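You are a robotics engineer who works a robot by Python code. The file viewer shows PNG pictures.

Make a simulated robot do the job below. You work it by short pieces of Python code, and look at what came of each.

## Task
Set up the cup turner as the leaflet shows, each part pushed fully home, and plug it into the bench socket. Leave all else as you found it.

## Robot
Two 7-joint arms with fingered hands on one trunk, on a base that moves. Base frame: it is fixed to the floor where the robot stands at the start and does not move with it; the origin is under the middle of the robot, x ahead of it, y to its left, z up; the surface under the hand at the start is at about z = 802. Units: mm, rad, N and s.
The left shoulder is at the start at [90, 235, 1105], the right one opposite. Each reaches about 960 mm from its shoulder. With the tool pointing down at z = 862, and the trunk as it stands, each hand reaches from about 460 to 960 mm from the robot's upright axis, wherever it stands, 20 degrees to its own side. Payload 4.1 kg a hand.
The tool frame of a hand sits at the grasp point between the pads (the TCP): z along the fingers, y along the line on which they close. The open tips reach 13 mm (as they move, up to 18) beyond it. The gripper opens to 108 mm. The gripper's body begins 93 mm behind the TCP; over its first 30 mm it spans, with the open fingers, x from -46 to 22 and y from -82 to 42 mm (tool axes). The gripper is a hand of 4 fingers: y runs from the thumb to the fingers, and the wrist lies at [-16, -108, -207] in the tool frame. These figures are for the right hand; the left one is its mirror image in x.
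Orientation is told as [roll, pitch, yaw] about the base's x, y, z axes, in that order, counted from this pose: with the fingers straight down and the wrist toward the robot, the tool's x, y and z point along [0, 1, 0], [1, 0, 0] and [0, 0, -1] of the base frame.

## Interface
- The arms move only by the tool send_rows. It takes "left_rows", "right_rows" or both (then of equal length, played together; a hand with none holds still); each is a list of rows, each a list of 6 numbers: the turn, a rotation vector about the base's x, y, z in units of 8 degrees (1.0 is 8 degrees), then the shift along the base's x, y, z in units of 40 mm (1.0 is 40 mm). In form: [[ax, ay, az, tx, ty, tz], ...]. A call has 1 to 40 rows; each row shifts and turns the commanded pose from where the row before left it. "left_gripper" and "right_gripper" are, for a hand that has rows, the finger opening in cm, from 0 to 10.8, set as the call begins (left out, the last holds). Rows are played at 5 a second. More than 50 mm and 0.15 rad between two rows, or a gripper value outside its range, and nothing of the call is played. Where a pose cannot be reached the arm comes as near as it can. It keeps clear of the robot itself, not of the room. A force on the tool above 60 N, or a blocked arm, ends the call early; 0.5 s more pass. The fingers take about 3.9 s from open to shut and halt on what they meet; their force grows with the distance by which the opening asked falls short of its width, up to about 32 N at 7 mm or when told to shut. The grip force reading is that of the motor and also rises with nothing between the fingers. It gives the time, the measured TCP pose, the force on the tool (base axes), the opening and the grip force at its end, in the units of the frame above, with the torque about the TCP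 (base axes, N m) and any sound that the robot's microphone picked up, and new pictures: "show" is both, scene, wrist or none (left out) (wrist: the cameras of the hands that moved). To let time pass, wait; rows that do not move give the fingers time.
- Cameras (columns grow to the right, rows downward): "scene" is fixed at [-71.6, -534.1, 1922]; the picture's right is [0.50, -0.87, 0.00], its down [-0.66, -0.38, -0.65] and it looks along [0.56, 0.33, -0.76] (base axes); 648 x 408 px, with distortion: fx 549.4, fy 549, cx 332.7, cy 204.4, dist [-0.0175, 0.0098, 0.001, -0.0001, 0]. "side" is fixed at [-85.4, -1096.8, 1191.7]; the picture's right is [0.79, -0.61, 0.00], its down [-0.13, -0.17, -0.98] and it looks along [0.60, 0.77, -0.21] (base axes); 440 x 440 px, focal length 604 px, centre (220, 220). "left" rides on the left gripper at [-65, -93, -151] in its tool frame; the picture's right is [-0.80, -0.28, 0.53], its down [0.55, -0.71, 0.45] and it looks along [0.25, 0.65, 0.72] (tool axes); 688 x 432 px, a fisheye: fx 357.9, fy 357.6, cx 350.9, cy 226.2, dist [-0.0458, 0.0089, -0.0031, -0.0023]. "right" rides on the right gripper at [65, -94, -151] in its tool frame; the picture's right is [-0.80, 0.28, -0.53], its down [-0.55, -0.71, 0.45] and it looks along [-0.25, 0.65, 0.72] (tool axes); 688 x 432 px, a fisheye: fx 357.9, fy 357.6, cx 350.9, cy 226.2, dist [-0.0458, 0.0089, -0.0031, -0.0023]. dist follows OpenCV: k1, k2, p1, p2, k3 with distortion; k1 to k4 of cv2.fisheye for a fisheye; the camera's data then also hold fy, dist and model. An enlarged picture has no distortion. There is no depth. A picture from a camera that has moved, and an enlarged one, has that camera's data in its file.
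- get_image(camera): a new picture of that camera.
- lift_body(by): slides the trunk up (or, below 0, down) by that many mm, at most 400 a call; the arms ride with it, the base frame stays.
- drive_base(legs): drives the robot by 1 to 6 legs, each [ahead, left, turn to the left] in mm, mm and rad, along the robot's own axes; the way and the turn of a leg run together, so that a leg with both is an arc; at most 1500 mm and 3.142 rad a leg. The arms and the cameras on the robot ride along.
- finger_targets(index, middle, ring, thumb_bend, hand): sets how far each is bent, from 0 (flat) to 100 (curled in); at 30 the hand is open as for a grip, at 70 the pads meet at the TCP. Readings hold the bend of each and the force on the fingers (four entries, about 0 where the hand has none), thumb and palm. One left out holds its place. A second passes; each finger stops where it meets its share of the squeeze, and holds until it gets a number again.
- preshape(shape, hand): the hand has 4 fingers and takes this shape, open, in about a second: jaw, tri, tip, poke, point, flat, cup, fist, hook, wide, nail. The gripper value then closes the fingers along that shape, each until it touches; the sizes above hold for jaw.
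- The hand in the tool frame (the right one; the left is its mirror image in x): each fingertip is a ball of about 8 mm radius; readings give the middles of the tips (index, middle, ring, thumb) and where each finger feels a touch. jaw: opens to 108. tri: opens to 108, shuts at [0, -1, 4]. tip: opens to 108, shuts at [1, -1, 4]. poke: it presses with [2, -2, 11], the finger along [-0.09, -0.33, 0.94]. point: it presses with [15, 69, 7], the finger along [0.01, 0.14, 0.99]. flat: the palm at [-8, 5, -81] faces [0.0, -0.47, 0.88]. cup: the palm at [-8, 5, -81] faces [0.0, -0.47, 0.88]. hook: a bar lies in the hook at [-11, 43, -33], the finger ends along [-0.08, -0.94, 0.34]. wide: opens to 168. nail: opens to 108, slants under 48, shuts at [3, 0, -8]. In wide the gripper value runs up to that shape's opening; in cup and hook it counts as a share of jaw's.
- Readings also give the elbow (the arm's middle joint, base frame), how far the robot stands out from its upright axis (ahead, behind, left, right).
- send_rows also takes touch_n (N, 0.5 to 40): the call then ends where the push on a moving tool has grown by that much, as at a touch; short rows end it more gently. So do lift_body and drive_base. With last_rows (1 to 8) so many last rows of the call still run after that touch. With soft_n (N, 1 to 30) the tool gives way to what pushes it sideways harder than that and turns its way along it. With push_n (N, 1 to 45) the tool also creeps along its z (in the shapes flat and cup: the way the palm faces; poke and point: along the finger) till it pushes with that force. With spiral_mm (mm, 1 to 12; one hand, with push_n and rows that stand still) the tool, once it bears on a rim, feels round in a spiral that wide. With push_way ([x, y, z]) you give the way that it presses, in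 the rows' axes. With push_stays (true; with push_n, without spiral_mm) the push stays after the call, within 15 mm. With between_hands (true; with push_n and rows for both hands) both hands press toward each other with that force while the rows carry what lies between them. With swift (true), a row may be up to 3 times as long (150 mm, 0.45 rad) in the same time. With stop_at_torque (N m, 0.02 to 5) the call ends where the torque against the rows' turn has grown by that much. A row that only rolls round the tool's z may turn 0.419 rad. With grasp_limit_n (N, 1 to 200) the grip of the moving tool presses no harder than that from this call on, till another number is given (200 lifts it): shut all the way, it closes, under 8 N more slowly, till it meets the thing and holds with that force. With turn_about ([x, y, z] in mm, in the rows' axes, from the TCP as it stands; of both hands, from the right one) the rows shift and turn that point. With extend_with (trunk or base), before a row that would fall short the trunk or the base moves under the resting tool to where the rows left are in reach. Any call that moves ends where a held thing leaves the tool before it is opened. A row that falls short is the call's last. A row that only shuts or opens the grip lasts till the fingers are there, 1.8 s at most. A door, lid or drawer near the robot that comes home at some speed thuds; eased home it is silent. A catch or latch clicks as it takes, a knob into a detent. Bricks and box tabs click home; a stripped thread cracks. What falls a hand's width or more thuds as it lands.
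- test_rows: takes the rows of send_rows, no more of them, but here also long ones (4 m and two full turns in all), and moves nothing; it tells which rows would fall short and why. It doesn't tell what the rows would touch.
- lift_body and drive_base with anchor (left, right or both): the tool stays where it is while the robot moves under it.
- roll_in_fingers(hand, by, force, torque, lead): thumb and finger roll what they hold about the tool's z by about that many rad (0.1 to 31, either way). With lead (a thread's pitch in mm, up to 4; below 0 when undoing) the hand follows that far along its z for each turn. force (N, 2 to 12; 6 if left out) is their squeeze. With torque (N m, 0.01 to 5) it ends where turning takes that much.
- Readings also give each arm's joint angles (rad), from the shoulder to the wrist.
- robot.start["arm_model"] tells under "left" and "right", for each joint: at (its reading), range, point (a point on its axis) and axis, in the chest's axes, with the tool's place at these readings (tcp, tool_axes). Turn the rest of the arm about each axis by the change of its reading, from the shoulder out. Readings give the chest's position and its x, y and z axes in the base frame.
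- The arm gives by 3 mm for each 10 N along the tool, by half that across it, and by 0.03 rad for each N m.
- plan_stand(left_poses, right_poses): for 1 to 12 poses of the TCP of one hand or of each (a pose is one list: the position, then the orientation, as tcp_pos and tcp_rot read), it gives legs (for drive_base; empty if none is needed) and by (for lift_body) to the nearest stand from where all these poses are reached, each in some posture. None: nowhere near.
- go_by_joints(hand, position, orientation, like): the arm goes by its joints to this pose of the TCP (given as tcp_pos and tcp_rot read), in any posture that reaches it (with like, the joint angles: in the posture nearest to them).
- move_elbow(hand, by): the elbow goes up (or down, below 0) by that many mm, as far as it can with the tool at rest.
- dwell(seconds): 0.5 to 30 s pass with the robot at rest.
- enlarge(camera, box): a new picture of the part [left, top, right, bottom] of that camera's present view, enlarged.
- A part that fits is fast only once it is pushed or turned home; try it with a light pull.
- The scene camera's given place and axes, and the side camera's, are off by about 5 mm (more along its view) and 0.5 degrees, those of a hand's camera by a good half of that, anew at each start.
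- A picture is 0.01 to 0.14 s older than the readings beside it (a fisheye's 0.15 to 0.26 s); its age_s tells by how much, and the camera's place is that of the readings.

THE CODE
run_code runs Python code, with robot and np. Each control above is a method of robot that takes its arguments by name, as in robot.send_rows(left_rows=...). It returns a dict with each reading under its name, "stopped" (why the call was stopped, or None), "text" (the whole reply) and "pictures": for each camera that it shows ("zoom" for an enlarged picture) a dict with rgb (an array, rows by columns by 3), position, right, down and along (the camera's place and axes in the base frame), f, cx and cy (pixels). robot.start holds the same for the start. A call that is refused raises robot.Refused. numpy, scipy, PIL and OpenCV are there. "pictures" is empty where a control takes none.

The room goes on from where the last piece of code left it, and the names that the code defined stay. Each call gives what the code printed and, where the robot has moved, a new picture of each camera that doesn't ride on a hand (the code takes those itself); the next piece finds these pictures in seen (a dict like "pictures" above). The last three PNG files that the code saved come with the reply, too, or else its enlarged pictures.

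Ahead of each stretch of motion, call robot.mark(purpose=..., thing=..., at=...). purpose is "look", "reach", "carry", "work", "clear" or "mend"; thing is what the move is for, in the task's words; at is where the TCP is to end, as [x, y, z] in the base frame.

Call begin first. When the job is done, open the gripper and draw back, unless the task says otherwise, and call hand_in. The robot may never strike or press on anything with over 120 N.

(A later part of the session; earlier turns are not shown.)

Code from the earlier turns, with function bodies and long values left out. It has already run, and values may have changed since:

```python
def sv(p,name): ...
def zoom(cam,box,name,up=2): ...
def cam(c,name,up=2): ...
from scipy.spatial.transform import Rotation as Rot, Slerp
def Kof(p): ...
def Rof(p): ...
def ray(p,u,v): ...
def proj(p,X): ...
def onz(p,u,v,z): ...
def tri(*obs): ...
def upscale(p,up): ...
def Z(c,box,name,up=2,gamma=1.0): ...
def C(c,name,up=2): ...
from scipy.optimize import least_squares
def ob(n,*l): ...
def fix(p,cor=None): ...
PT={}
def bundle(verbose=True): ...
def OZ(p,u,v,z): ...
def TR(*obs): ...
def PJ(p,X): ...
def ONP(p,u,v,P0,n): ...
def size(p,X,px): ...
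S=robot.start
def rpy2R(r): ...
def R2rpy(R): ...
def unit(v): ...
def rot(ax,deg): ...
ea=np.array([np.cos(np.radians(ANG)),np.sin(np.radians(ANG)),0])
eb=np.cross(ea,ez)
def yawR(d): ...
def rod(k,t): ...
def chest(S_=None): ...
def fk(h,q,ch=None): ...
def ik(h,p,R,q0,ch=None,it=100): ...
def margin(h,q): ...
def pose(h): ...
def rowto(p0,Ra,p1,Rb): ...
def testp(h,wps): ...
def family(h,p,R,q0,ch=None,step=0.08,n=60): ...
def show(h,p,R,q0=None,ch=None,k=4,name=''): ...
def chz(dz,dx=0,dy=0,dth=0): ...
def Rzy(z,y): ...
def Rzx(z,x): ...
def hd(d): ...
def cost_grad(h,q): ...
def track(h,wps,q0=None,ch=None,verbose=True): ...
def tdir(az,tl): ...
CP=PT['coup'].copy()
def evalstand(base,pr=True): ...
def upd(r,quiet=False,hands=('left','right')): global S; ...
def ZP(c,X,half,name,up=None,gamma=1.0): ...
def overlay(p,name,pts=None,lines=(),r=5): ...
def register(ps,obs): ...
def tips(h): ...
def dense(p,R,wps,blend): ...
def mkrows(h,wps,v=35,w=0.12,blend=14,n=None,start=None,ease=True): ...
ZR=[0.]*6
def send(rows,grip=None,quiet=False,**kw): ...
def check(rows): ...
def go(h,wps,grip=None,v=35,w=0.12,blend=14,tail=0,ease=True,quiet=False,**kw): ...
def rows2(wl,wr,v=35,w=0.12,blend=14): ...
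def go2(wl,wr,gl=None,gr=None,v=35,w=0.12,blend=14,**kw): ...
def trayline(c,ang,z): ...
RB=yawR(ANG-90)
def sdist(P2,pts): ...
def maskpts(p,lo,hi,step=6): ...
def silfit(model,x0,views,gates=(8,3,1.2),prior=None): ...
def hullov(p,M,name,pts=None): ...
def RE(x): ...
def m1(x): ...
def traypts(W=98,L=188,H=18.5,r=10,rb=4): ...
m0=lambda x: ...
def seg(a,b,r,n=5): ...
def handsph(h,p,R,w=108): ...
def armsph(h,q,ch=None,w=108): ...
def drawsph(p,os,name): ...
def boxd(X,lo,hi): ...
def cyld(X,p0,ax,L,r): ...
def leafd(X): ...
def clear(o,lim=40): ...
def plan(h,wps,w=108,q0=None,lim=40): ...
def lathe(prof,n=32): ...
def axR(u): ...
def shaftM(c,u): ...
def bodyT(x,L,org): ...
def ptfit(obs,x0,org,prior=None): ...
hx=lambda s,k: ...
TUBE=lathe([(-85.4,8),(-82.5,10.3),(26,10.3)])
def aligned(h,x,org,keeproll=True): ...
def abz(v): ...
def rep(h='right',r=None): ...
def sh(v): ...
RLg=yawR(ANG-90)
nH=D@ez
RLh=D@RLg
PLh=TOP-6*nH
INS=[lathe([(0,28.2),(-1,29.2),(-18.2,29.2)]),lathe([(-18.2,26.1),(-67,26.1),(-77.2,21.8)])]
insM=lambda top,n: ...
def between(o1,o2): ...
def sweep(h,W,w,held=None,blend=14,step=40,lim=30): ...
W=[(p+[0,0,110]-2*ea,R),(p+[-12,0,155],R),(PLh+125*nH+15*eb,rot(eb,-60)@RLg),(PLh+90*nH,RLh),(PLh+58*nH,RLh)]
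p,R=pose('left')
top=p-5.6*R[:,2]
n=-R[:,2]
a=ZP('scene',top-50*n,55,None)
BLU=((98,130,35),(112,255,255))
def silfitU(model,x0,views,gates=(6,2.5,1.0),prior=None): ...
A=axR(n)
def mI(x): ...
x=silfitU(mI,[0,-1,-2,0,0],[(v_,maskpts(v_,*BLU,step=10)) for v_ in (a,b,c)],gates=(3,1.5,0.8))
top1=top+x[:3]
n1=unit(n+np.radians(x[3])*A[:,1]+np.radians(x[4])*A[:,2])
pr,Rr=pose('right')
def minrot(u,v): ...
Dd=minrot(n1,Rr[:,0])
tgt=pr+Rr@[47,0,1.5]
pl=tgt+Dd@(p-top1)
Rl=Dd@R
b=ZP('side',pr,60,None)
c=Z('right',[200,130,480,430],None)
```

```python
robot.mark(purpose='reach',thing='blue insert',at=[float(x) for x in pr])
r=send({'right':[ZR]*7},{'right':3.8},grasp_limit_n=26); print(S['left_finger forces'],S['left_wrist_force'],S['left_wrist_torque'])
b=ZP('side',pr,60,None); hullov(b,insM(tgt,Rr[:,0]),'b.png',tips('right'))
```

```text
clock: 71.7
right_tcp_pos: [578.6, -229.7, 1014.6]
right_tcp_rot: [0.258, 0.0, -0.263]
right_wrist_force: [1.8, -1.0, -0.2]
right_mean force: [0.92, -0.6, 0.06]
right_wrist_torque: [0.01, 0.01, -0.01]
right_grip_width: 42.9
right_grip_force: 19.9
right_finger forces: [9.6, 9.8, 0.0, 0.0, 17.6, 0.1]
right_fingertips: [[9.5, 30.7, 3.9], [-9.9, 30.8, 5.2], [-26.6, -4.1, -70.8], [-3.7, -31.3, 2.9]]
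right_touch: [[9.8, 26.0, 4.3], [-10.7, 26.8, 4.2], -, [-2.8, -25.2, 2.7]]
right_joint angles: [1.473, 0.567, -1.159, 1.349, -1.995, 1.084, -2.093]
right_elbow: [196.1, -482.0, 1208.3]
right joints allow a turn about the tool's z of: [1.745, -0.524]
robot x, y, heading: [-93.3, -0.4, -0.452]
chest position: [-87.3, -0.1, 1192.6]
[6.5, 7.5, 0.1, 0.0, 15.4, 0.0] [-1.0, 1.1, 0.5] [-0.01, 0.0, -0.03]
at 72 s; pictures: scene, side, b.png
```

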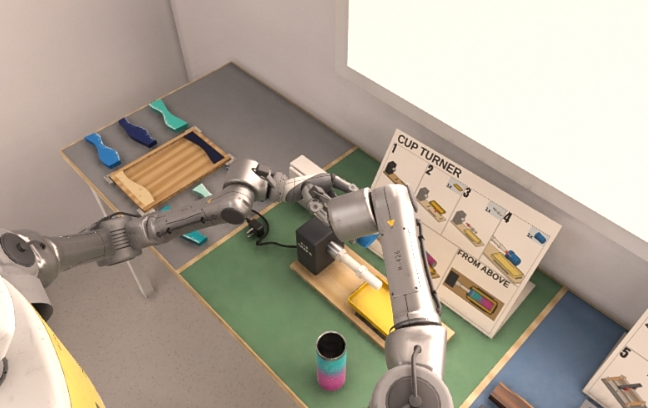

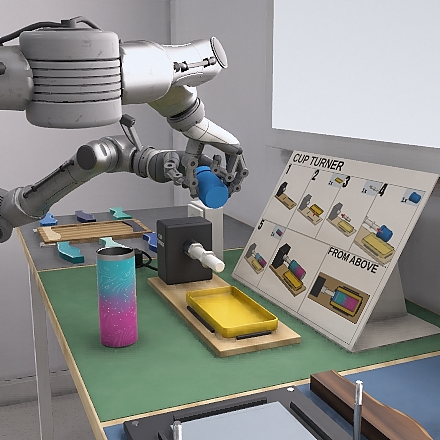

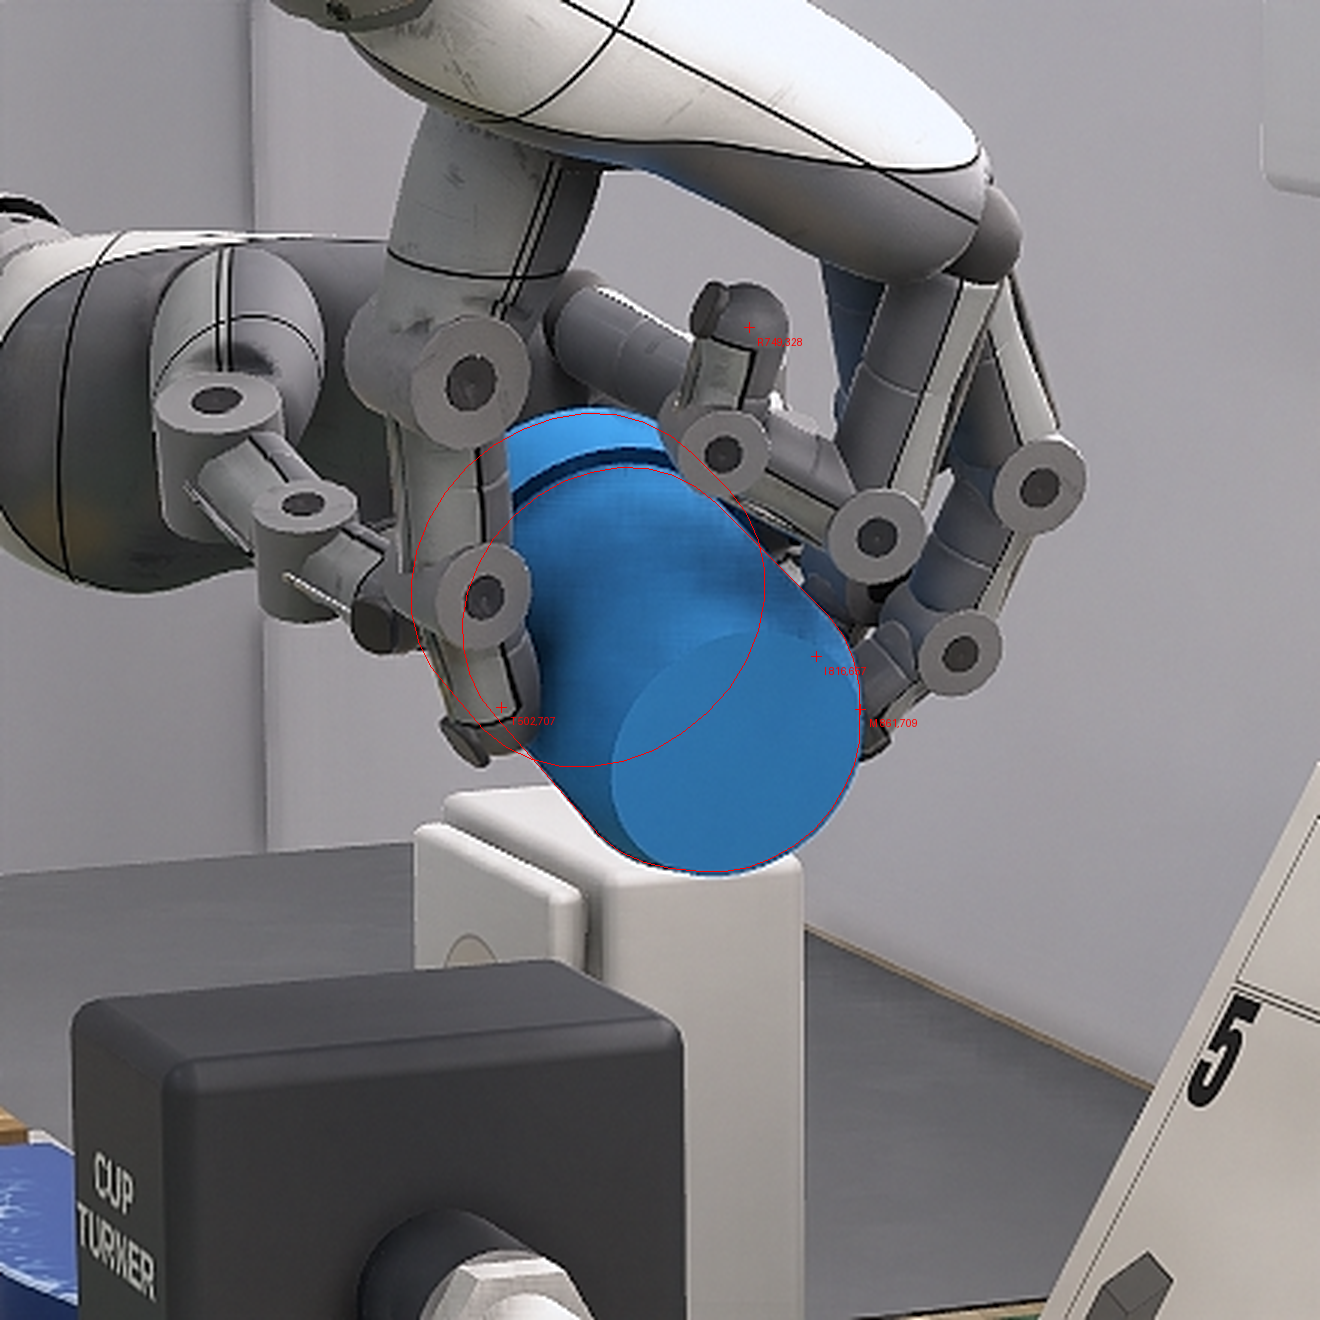

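```python
SE=CP-121.5*ea
PLw=np.array([590,-10,1070.]); RLw=yawR(-45)
robot.mark(purpose='clear',thing='blue insert',at=[float(x) for x in PLw])
send({'left':[ZR]*4},{'left':7.2},quiet=True); print(S['left_grip_width'],S['left_finger forces'],S['right_finger forces'],S['stopped'])
pl,Rl=pose('left'); pr,Rr=pose('right'); pre=SE-(45+14)*ea+[0,0,1.5]
robot.mark(purpose='carry',thing='blue insert',at=[float(x) for x in CP-117*ea])
rows=rows2([(pl+50*nH,Rl),(PLw,RLw)],[(pr-40*nH,Rr),(pre-22*ea+[0,0,55],RB),(pre-18*ea,RB),(pre,RB)],v=26,w=0.11,blend=10); print(check(rows)[0])
send(rows,{'right':3.3})
X=SE-25*ea
def insB(x,org): return [bodyT(x,m,org) for m in INS]
SHM=bodyT([-36.1,0,0,0,0,0],TUBE,CP)
sd1=ZP('side',X,50,None); r1=Z('right',[120,100,480,430],None); l1=ZP('left',X,60,None); sc1=ZP('scene',X,40,None)
x0=[-14,0,0,0,0,0]
hullov(sd1,insB(x0,SE)+[SHM],'a.png'); hullov(r1,insB(x0,SE)+[SHM],'b.png',PT); hullov(l1,insB(x0,SE)+[SHM],'c.png',PT)
```

```text
73.0 [0.0, 0.0, 0.0, 0.0, 0.0, 0.0] [9.8, 10.0, 0.0, 0.0, 19.7, 0.0] None
True
clock: 77.8
left_tcp_pos: [589.9, -11.3, 1070.1]
left_tcp_rot: [0.001, -0.006, -0.787]
left_wrist_force: [0.5, -0.2, 0.3]
left_wrist_torque: [0.01, 0.0, 0.03]
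left_grip_width: 73.4
left_grip_force: 0.1
left_finger forces: [0.0, 0.0, 0.0, 0.1, 0.0, 0.1]
left_fingertips: [[-8.8, 44.9, 4.9], [8.6, 43.6, 3.1], [27.7, -8.4, -60.6], [5.5, -43.3, 3.3]]
left_joint angles: [0.881, 1.244, -0.588, 2.176, 1.185, -1.344, 0.717]
left_elbow: [411.1, 383.5, 1164.8]
right_tcp_pos: [527.8, -353.6, 891.6]
right_tcp_rot: [0.002, 0.006, -0.268]
right_wrist_force: [-0.1, 0.9, 0.6]
right_wrist_torque: [0.01, -0.02, 0.02]
right_grip_width: 40.3
right_grip_force: 25.6
right_finger forces: [12.2, 12.5, 0.0, 0.0, 24.5, 0.2]
right_fingertips: [[9.8, 30.1, 3.7], [-8.7, 30.0, 3.7], [-26.6, -4.1, -70.8], [-3.7, -31.3, 2.9]]
right_touch: [[9.0, 24.4, 4.0], [-10.3, 25.1, 4.3], -, [-3.1, -26.0, 2.9]]
right_joint angles: [1.342, 0.702, -1.307, 1.435, -2.171, 1.044, -2.154]
right_elbow: [149.1, -528.1, 1174.5]
left joints allow a turn about the tool's z of: [3.491, -2.269]
right joints allow a turn about the tool's z of: [2.094, -0.524]
robot x, y, heading: [-93.3, -0.4, -0.452]
chest position: [-85.9, -0.2, 1191.7]
at 78 s; pictures: scene, side, a.png, b.png, c.png
```

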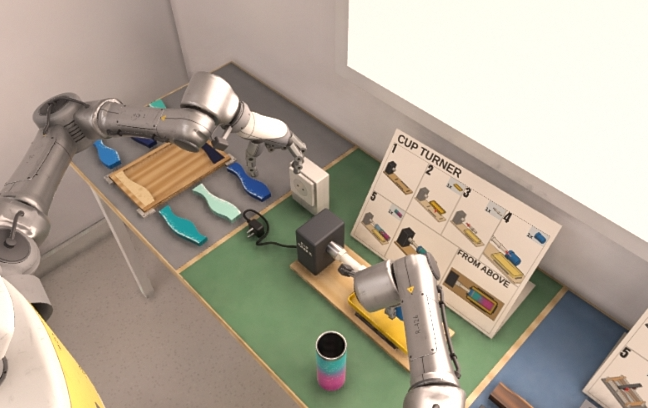

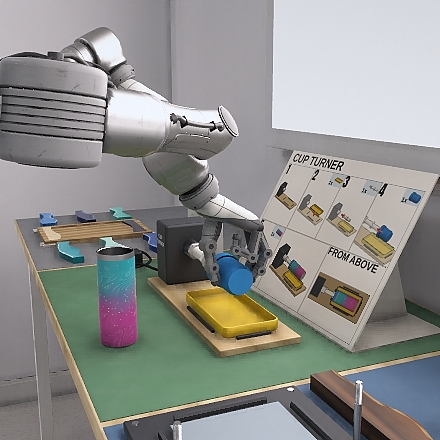

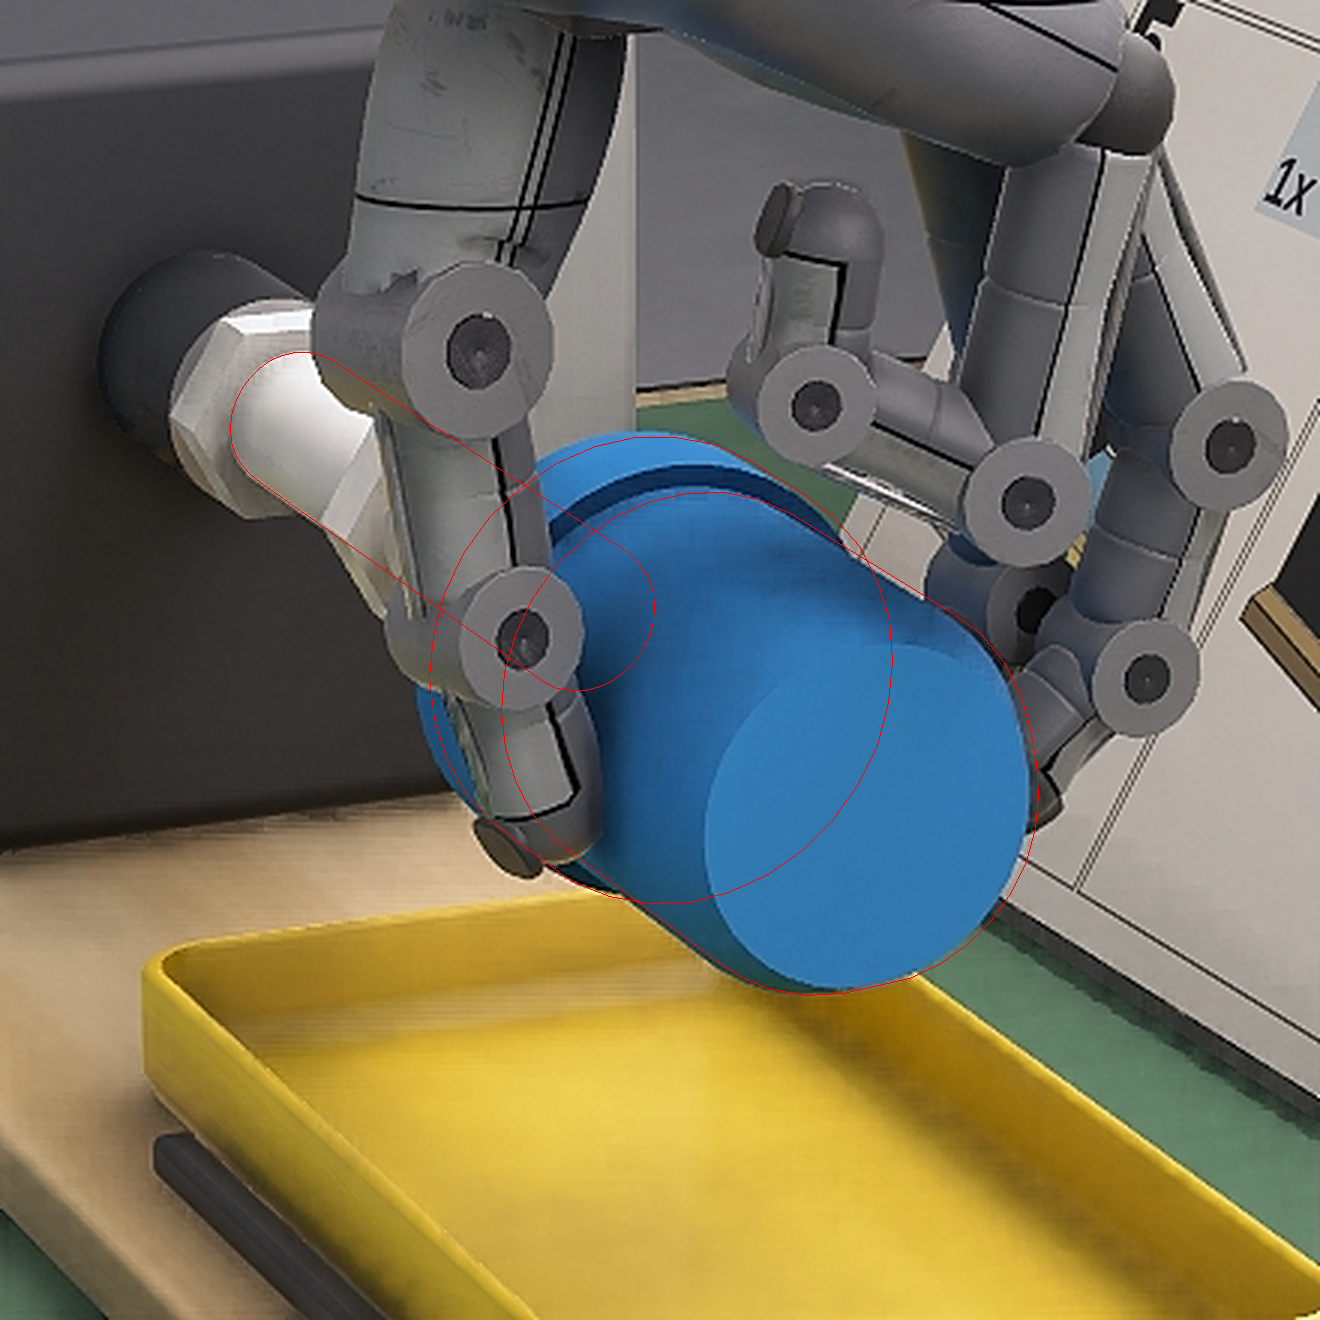

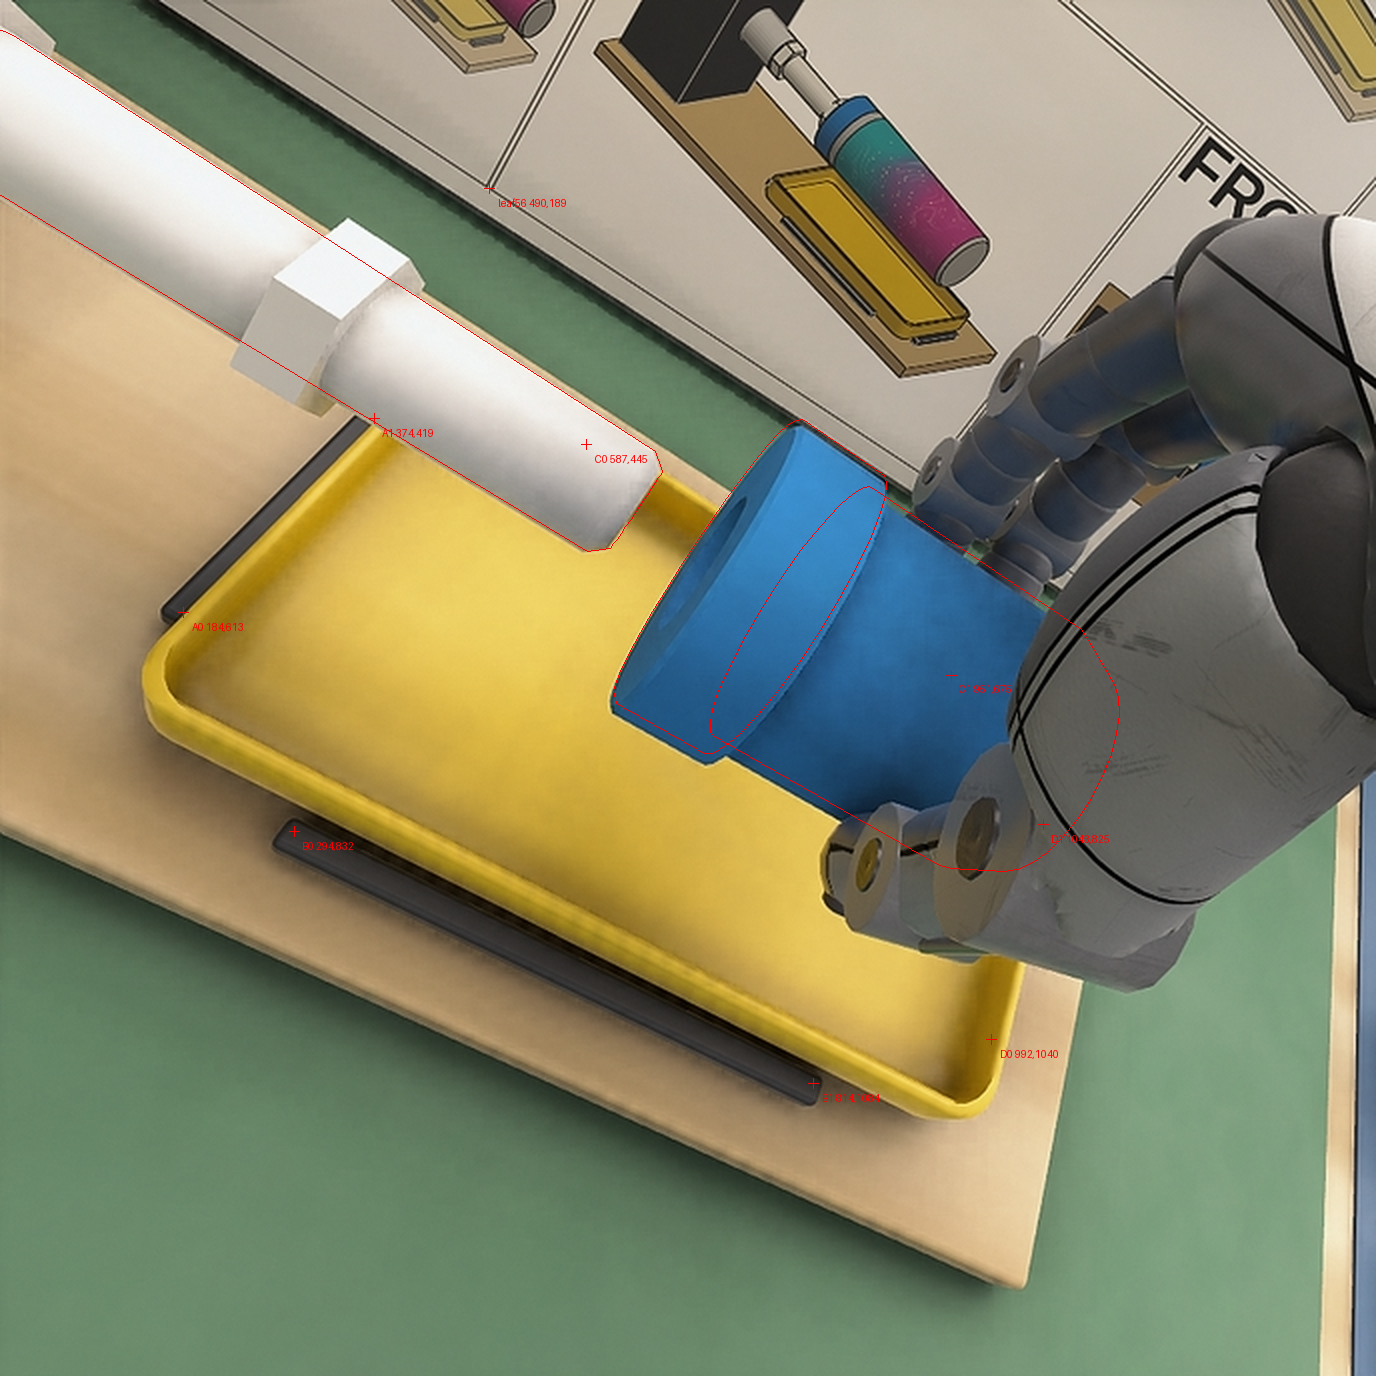

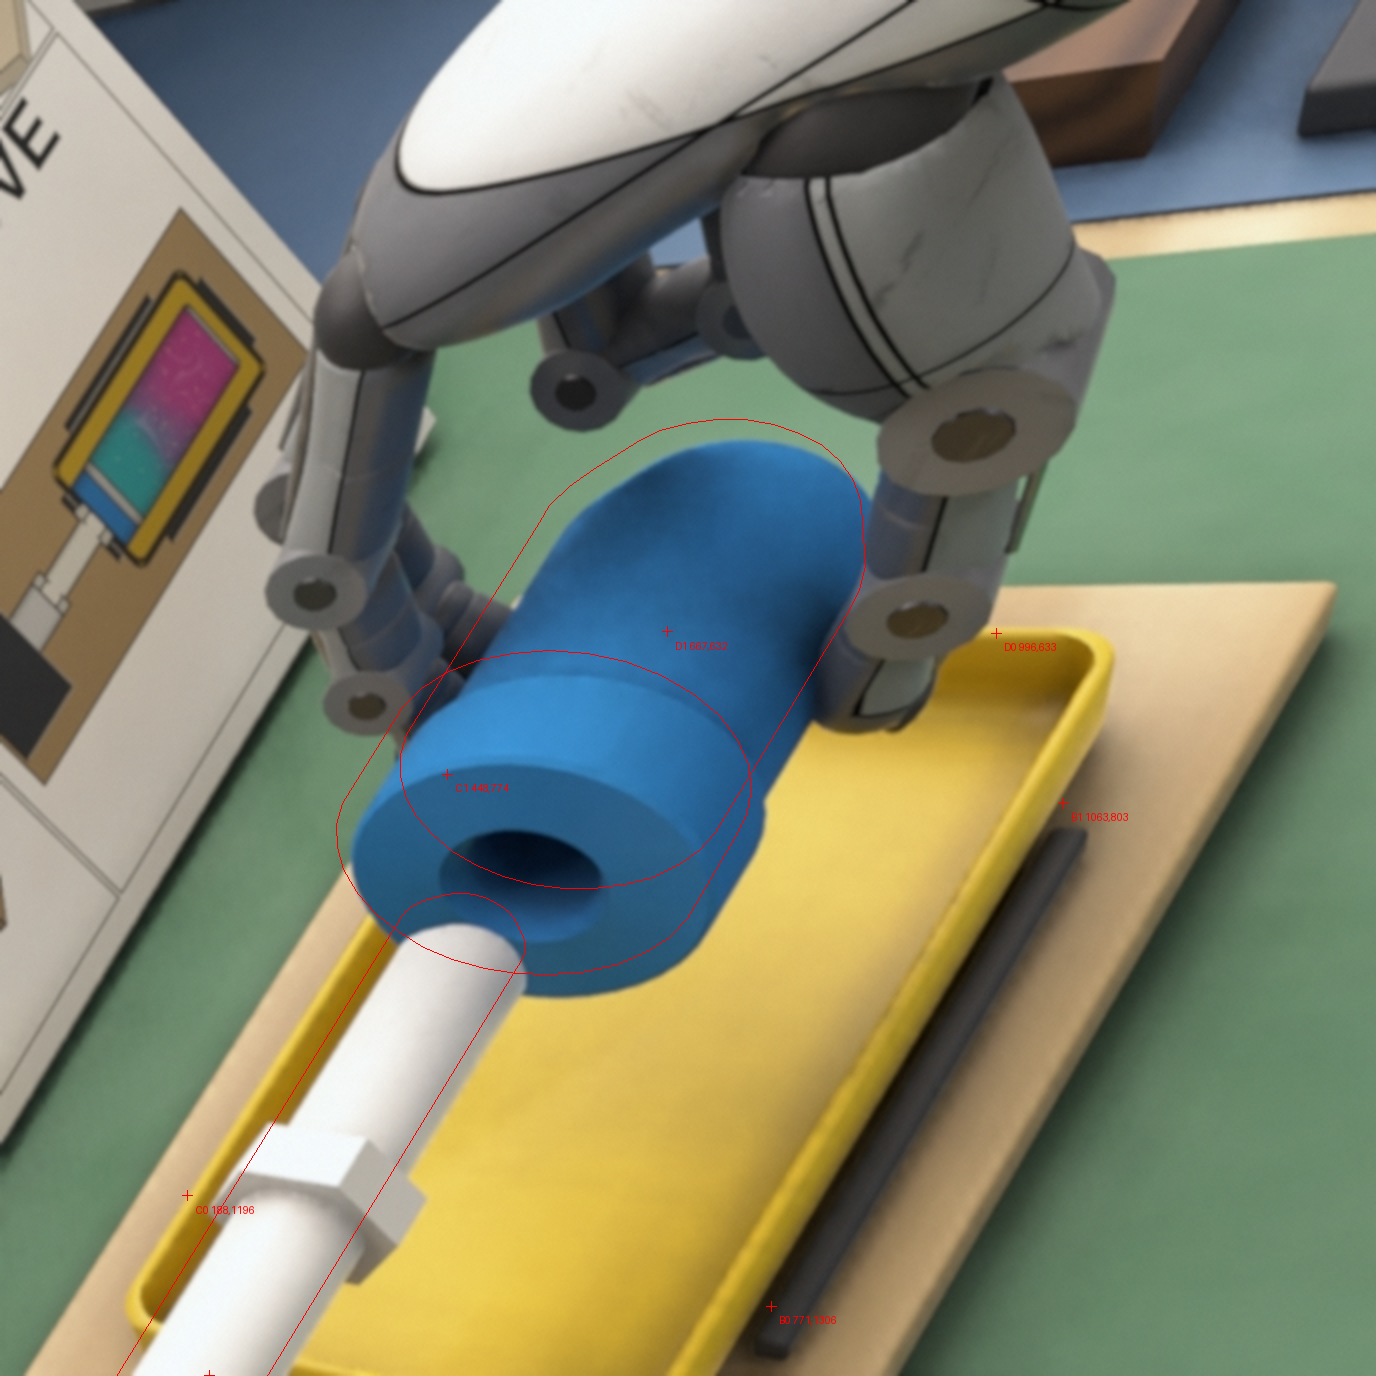

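```python
x=silfitU(lambda y:insB([y[0],y[1],y[2],0,y[3],y[4]],SE),[-14,-1.3,0.4,0,0],[(v_,maskpts(v_,*BLU,step=10)) for v_ in (sd1,r1)],gates=(2,1.2,0.8)); print(x)
assert np.abs(x[1:3]).max()<4 and np.abs(x[3:]).max()<3
f=aligned('right',np.array([x[0],x[1],x[2],0,x[3],x[4]]),SE)
go('right',[f(-8),f(-4)],v=4,blend=1,quiet=True); rep(); print('target',abz(f(-4)[0]-CP))
robot.mark(purpose='work',thing='blue insert',at=[float(v) for v in f(49.3)[0]])
r=go('right',[f(1),f(50)],v=4,blend=1,ease=False,touch_n=8); rep(); print('target',abz(f(49.3)[0]-CP))
HX=CP-72.2*ea
r1=Z('right',[160,130,480,430],None); hullov(r1,insB([0]*6,HX),'b.png',PT); sd1=ZP('side',HX,55,None); hullov(sd1,insB([0]*6,HX),'a.png',PT); l1=ZP('left',HX,60,'c.png')
```

```text
fit [(126, 200, 0.3), (89, 135, 0.24)]
[-14.71  -2.17   0.86  -0.16   0.4 ]
tcp abz rel coupling [-170.35    0.4     1.45] F abz [1.22 0.29 0.  ] T abz [-0.01  0.03  0.01]
target [-170.61   -0.75    1.91]
clock: 82.7
right_tcp_pos: [547.8, -292.0, 890.9]
right_tcp_rot: [-0.001, 0.003, -0.278]
right_wrist_force: [-0.7, -2.5, 0.6]
right_wrist_torque: [-0.03, 0.03, 0.04]
right_grip_width: 40.5
right_grip_force: 26.1
right_finger forces: [12.5, 12.5, 0.0, 0.1, 24.7, 0.0]
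right_fingertips: [[9.1, 29.7, 4.1], [-10.9, 29.7, 3.8], [-26.6, -4.1, -70.8], [-3.7, -31.3, 2.9]]
right_touch: [[8.9, 25.2, 4.0], [-9.6, 25.9, 3.9], -, [-2.4, -26.0, 2.8]]
right_joint angles: [1.384, 0.569, -1.318, 1.388, -2.21, 1.108, -2.065]
right_elbow: [189.3, -487.4, 1173.4]
right joints allow a turn about the tool's z of: [1.745, -0.524]
robot x, y, heading: [-93.3, -0.4, -0.454]
chest position: [-85.4, -0.5, 1191.7]
heard: snap
tcp abz rel coupling [-116.64    0.38    1.95] F abz [-2.6  -0.01  0.6 ] T abz [ 0.02 -0.04  0.04]
target [-117.31   -0.75    1.91]
at 83 s; pictures: scene, side, b.png, a.png, c.png
```

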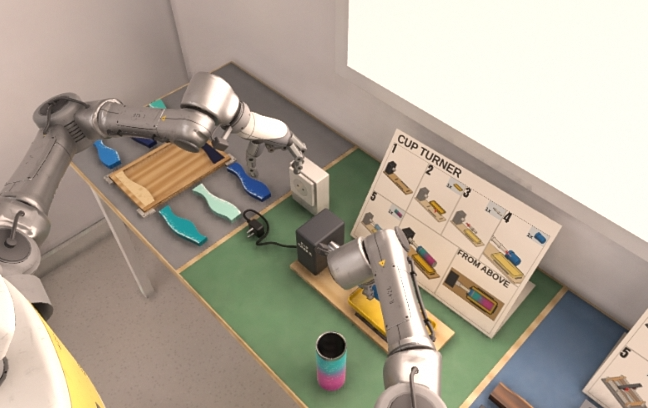

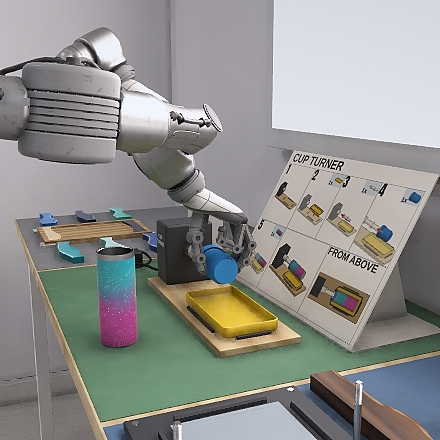

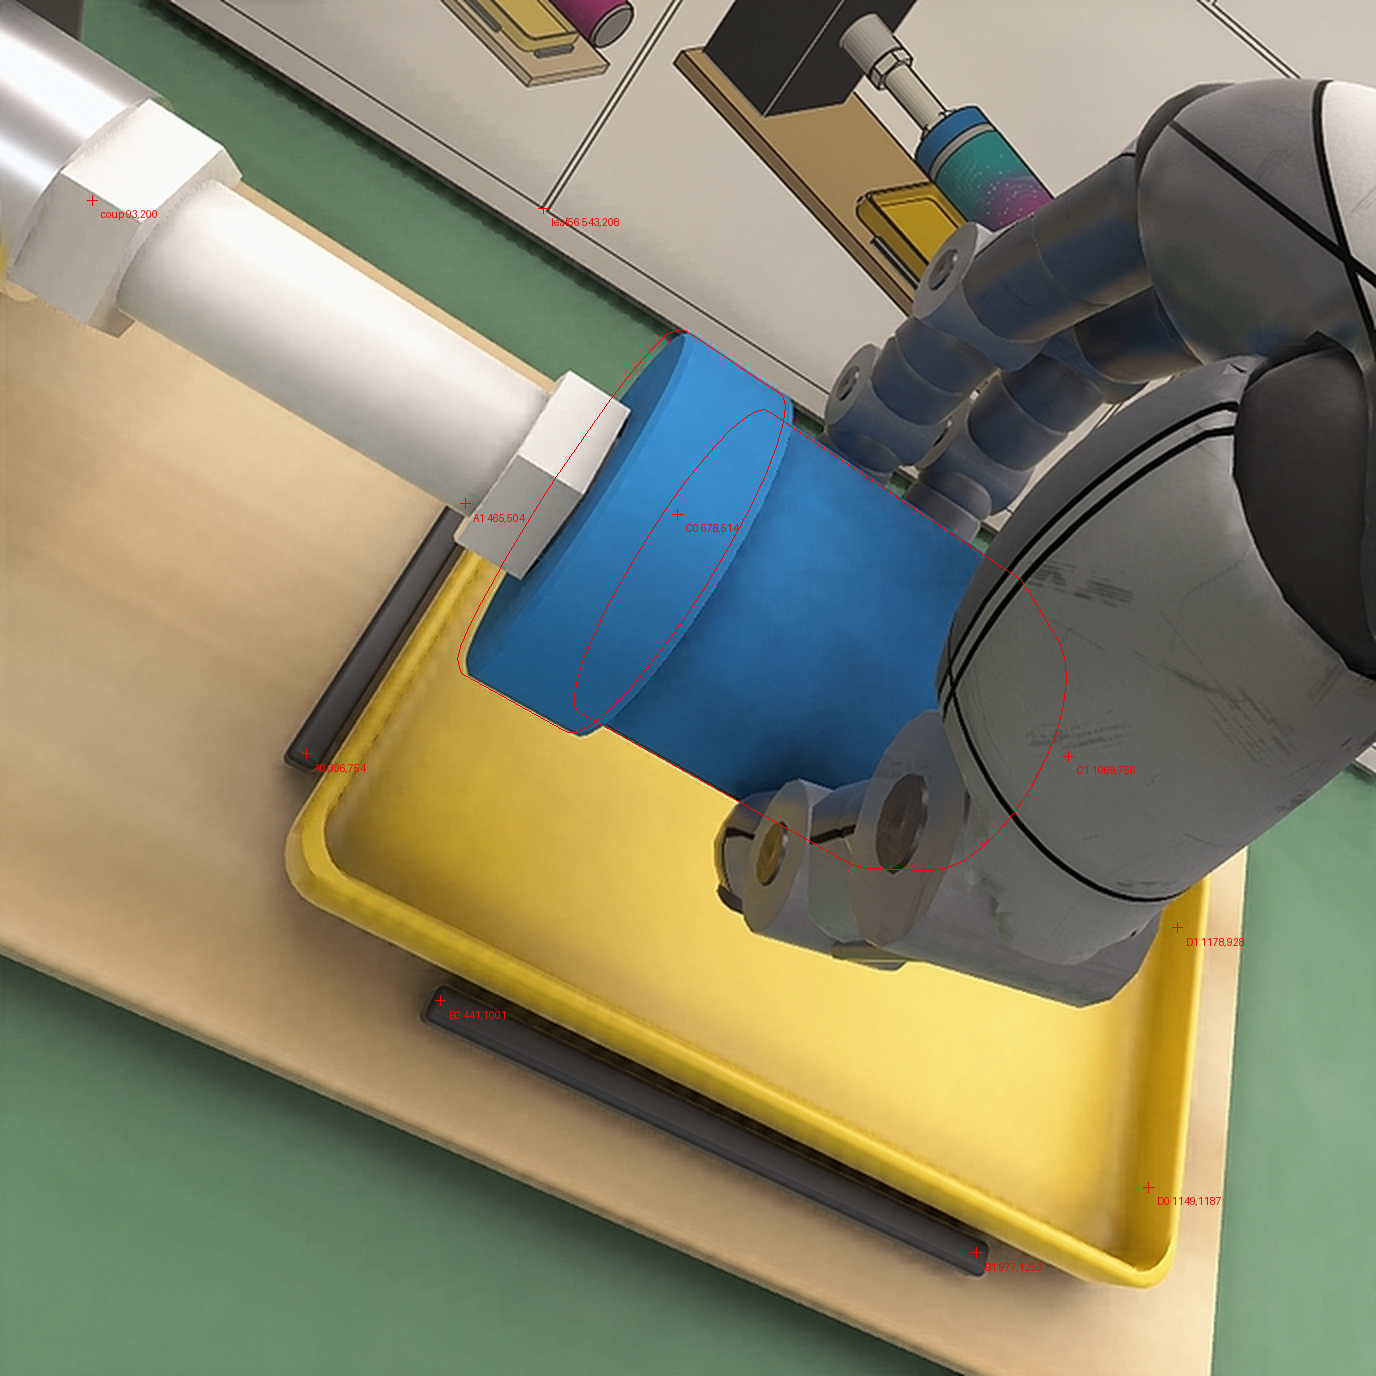

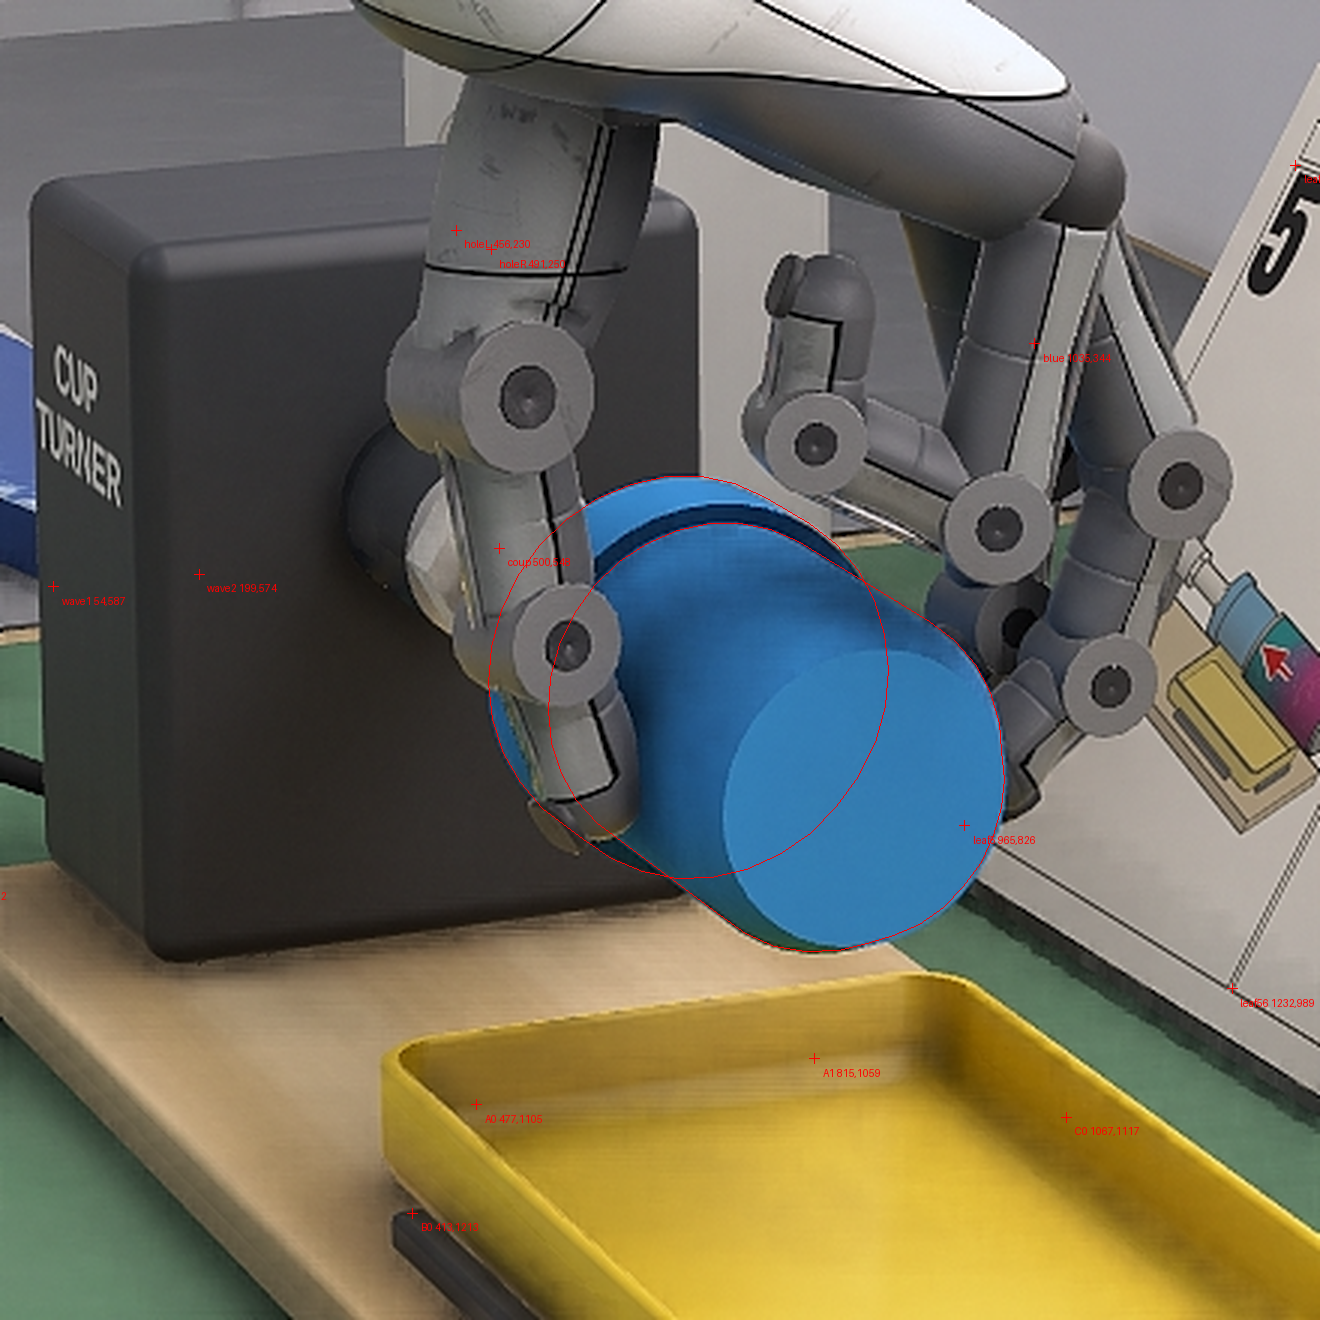

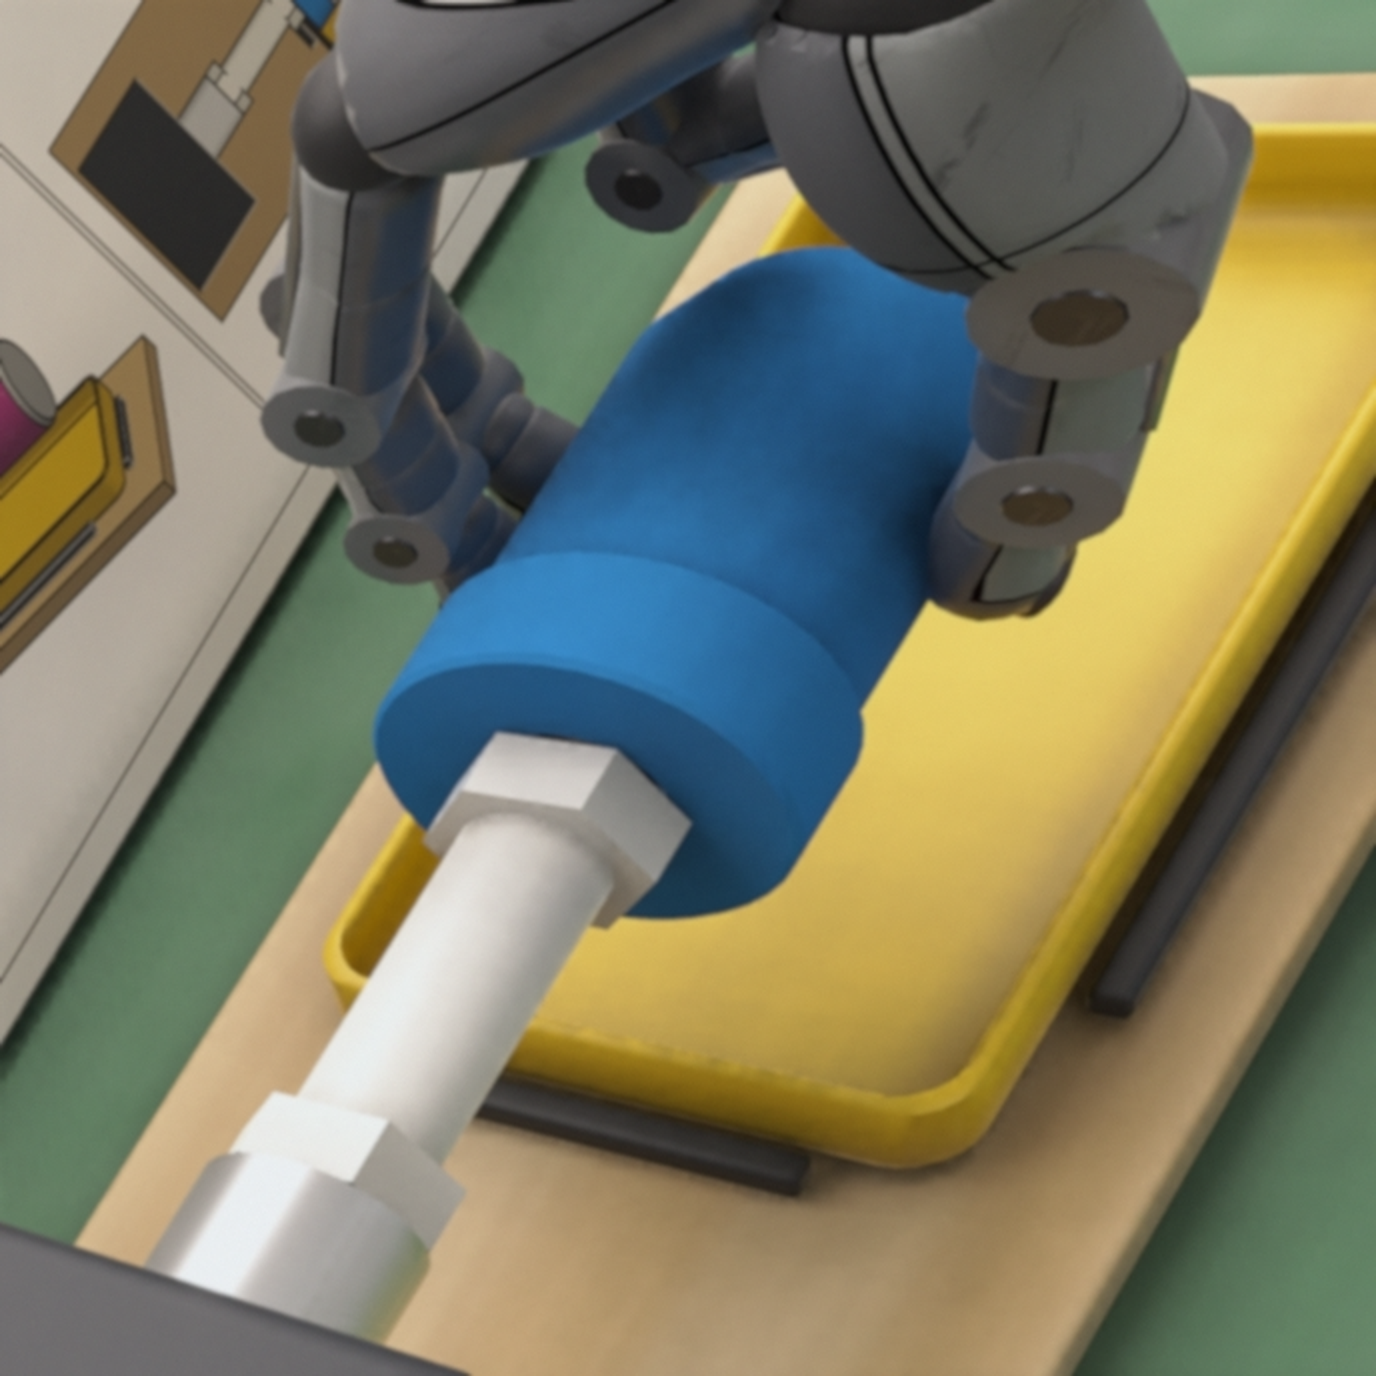

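```python
r=send({'right':[sh(1.1*ea)]*4+[ZR]*2},quiet=True,touch_n=9); rep(r=r); print(r.get('heard'))
F=-abz(r.get('right_mean force',r['right_wrist_force']))[0]
r1=Z('right',[160,130,400,370],'a.png')
d=min(9.5,(F+4)/1.55)
r=send({'right':[sh(-d/5*ea)]*5+[ZR]*2},quiet=True); rep(r=r); print(r.get('heard'),S['right_finger forces'])
r2=Z('right',[160,130,400,370],'b.png')
```

```text
tcp abz rel coupling [-117.14   -0.31    1.65] F abz [-9.17  1.13 -0.24] T abz [-0.02 -0.04  0.05]
None
tcp abz rel coupling [-117.73    0.16    2.15] F abz [3.37 0.62 0.16] T abz [-0.03  0.02 -0.01]
None [12.6, 12.9, 0.0, 0.0, 24.4, 0.0]
at 86 s; pictures: scene, side, a.png, b.png
```

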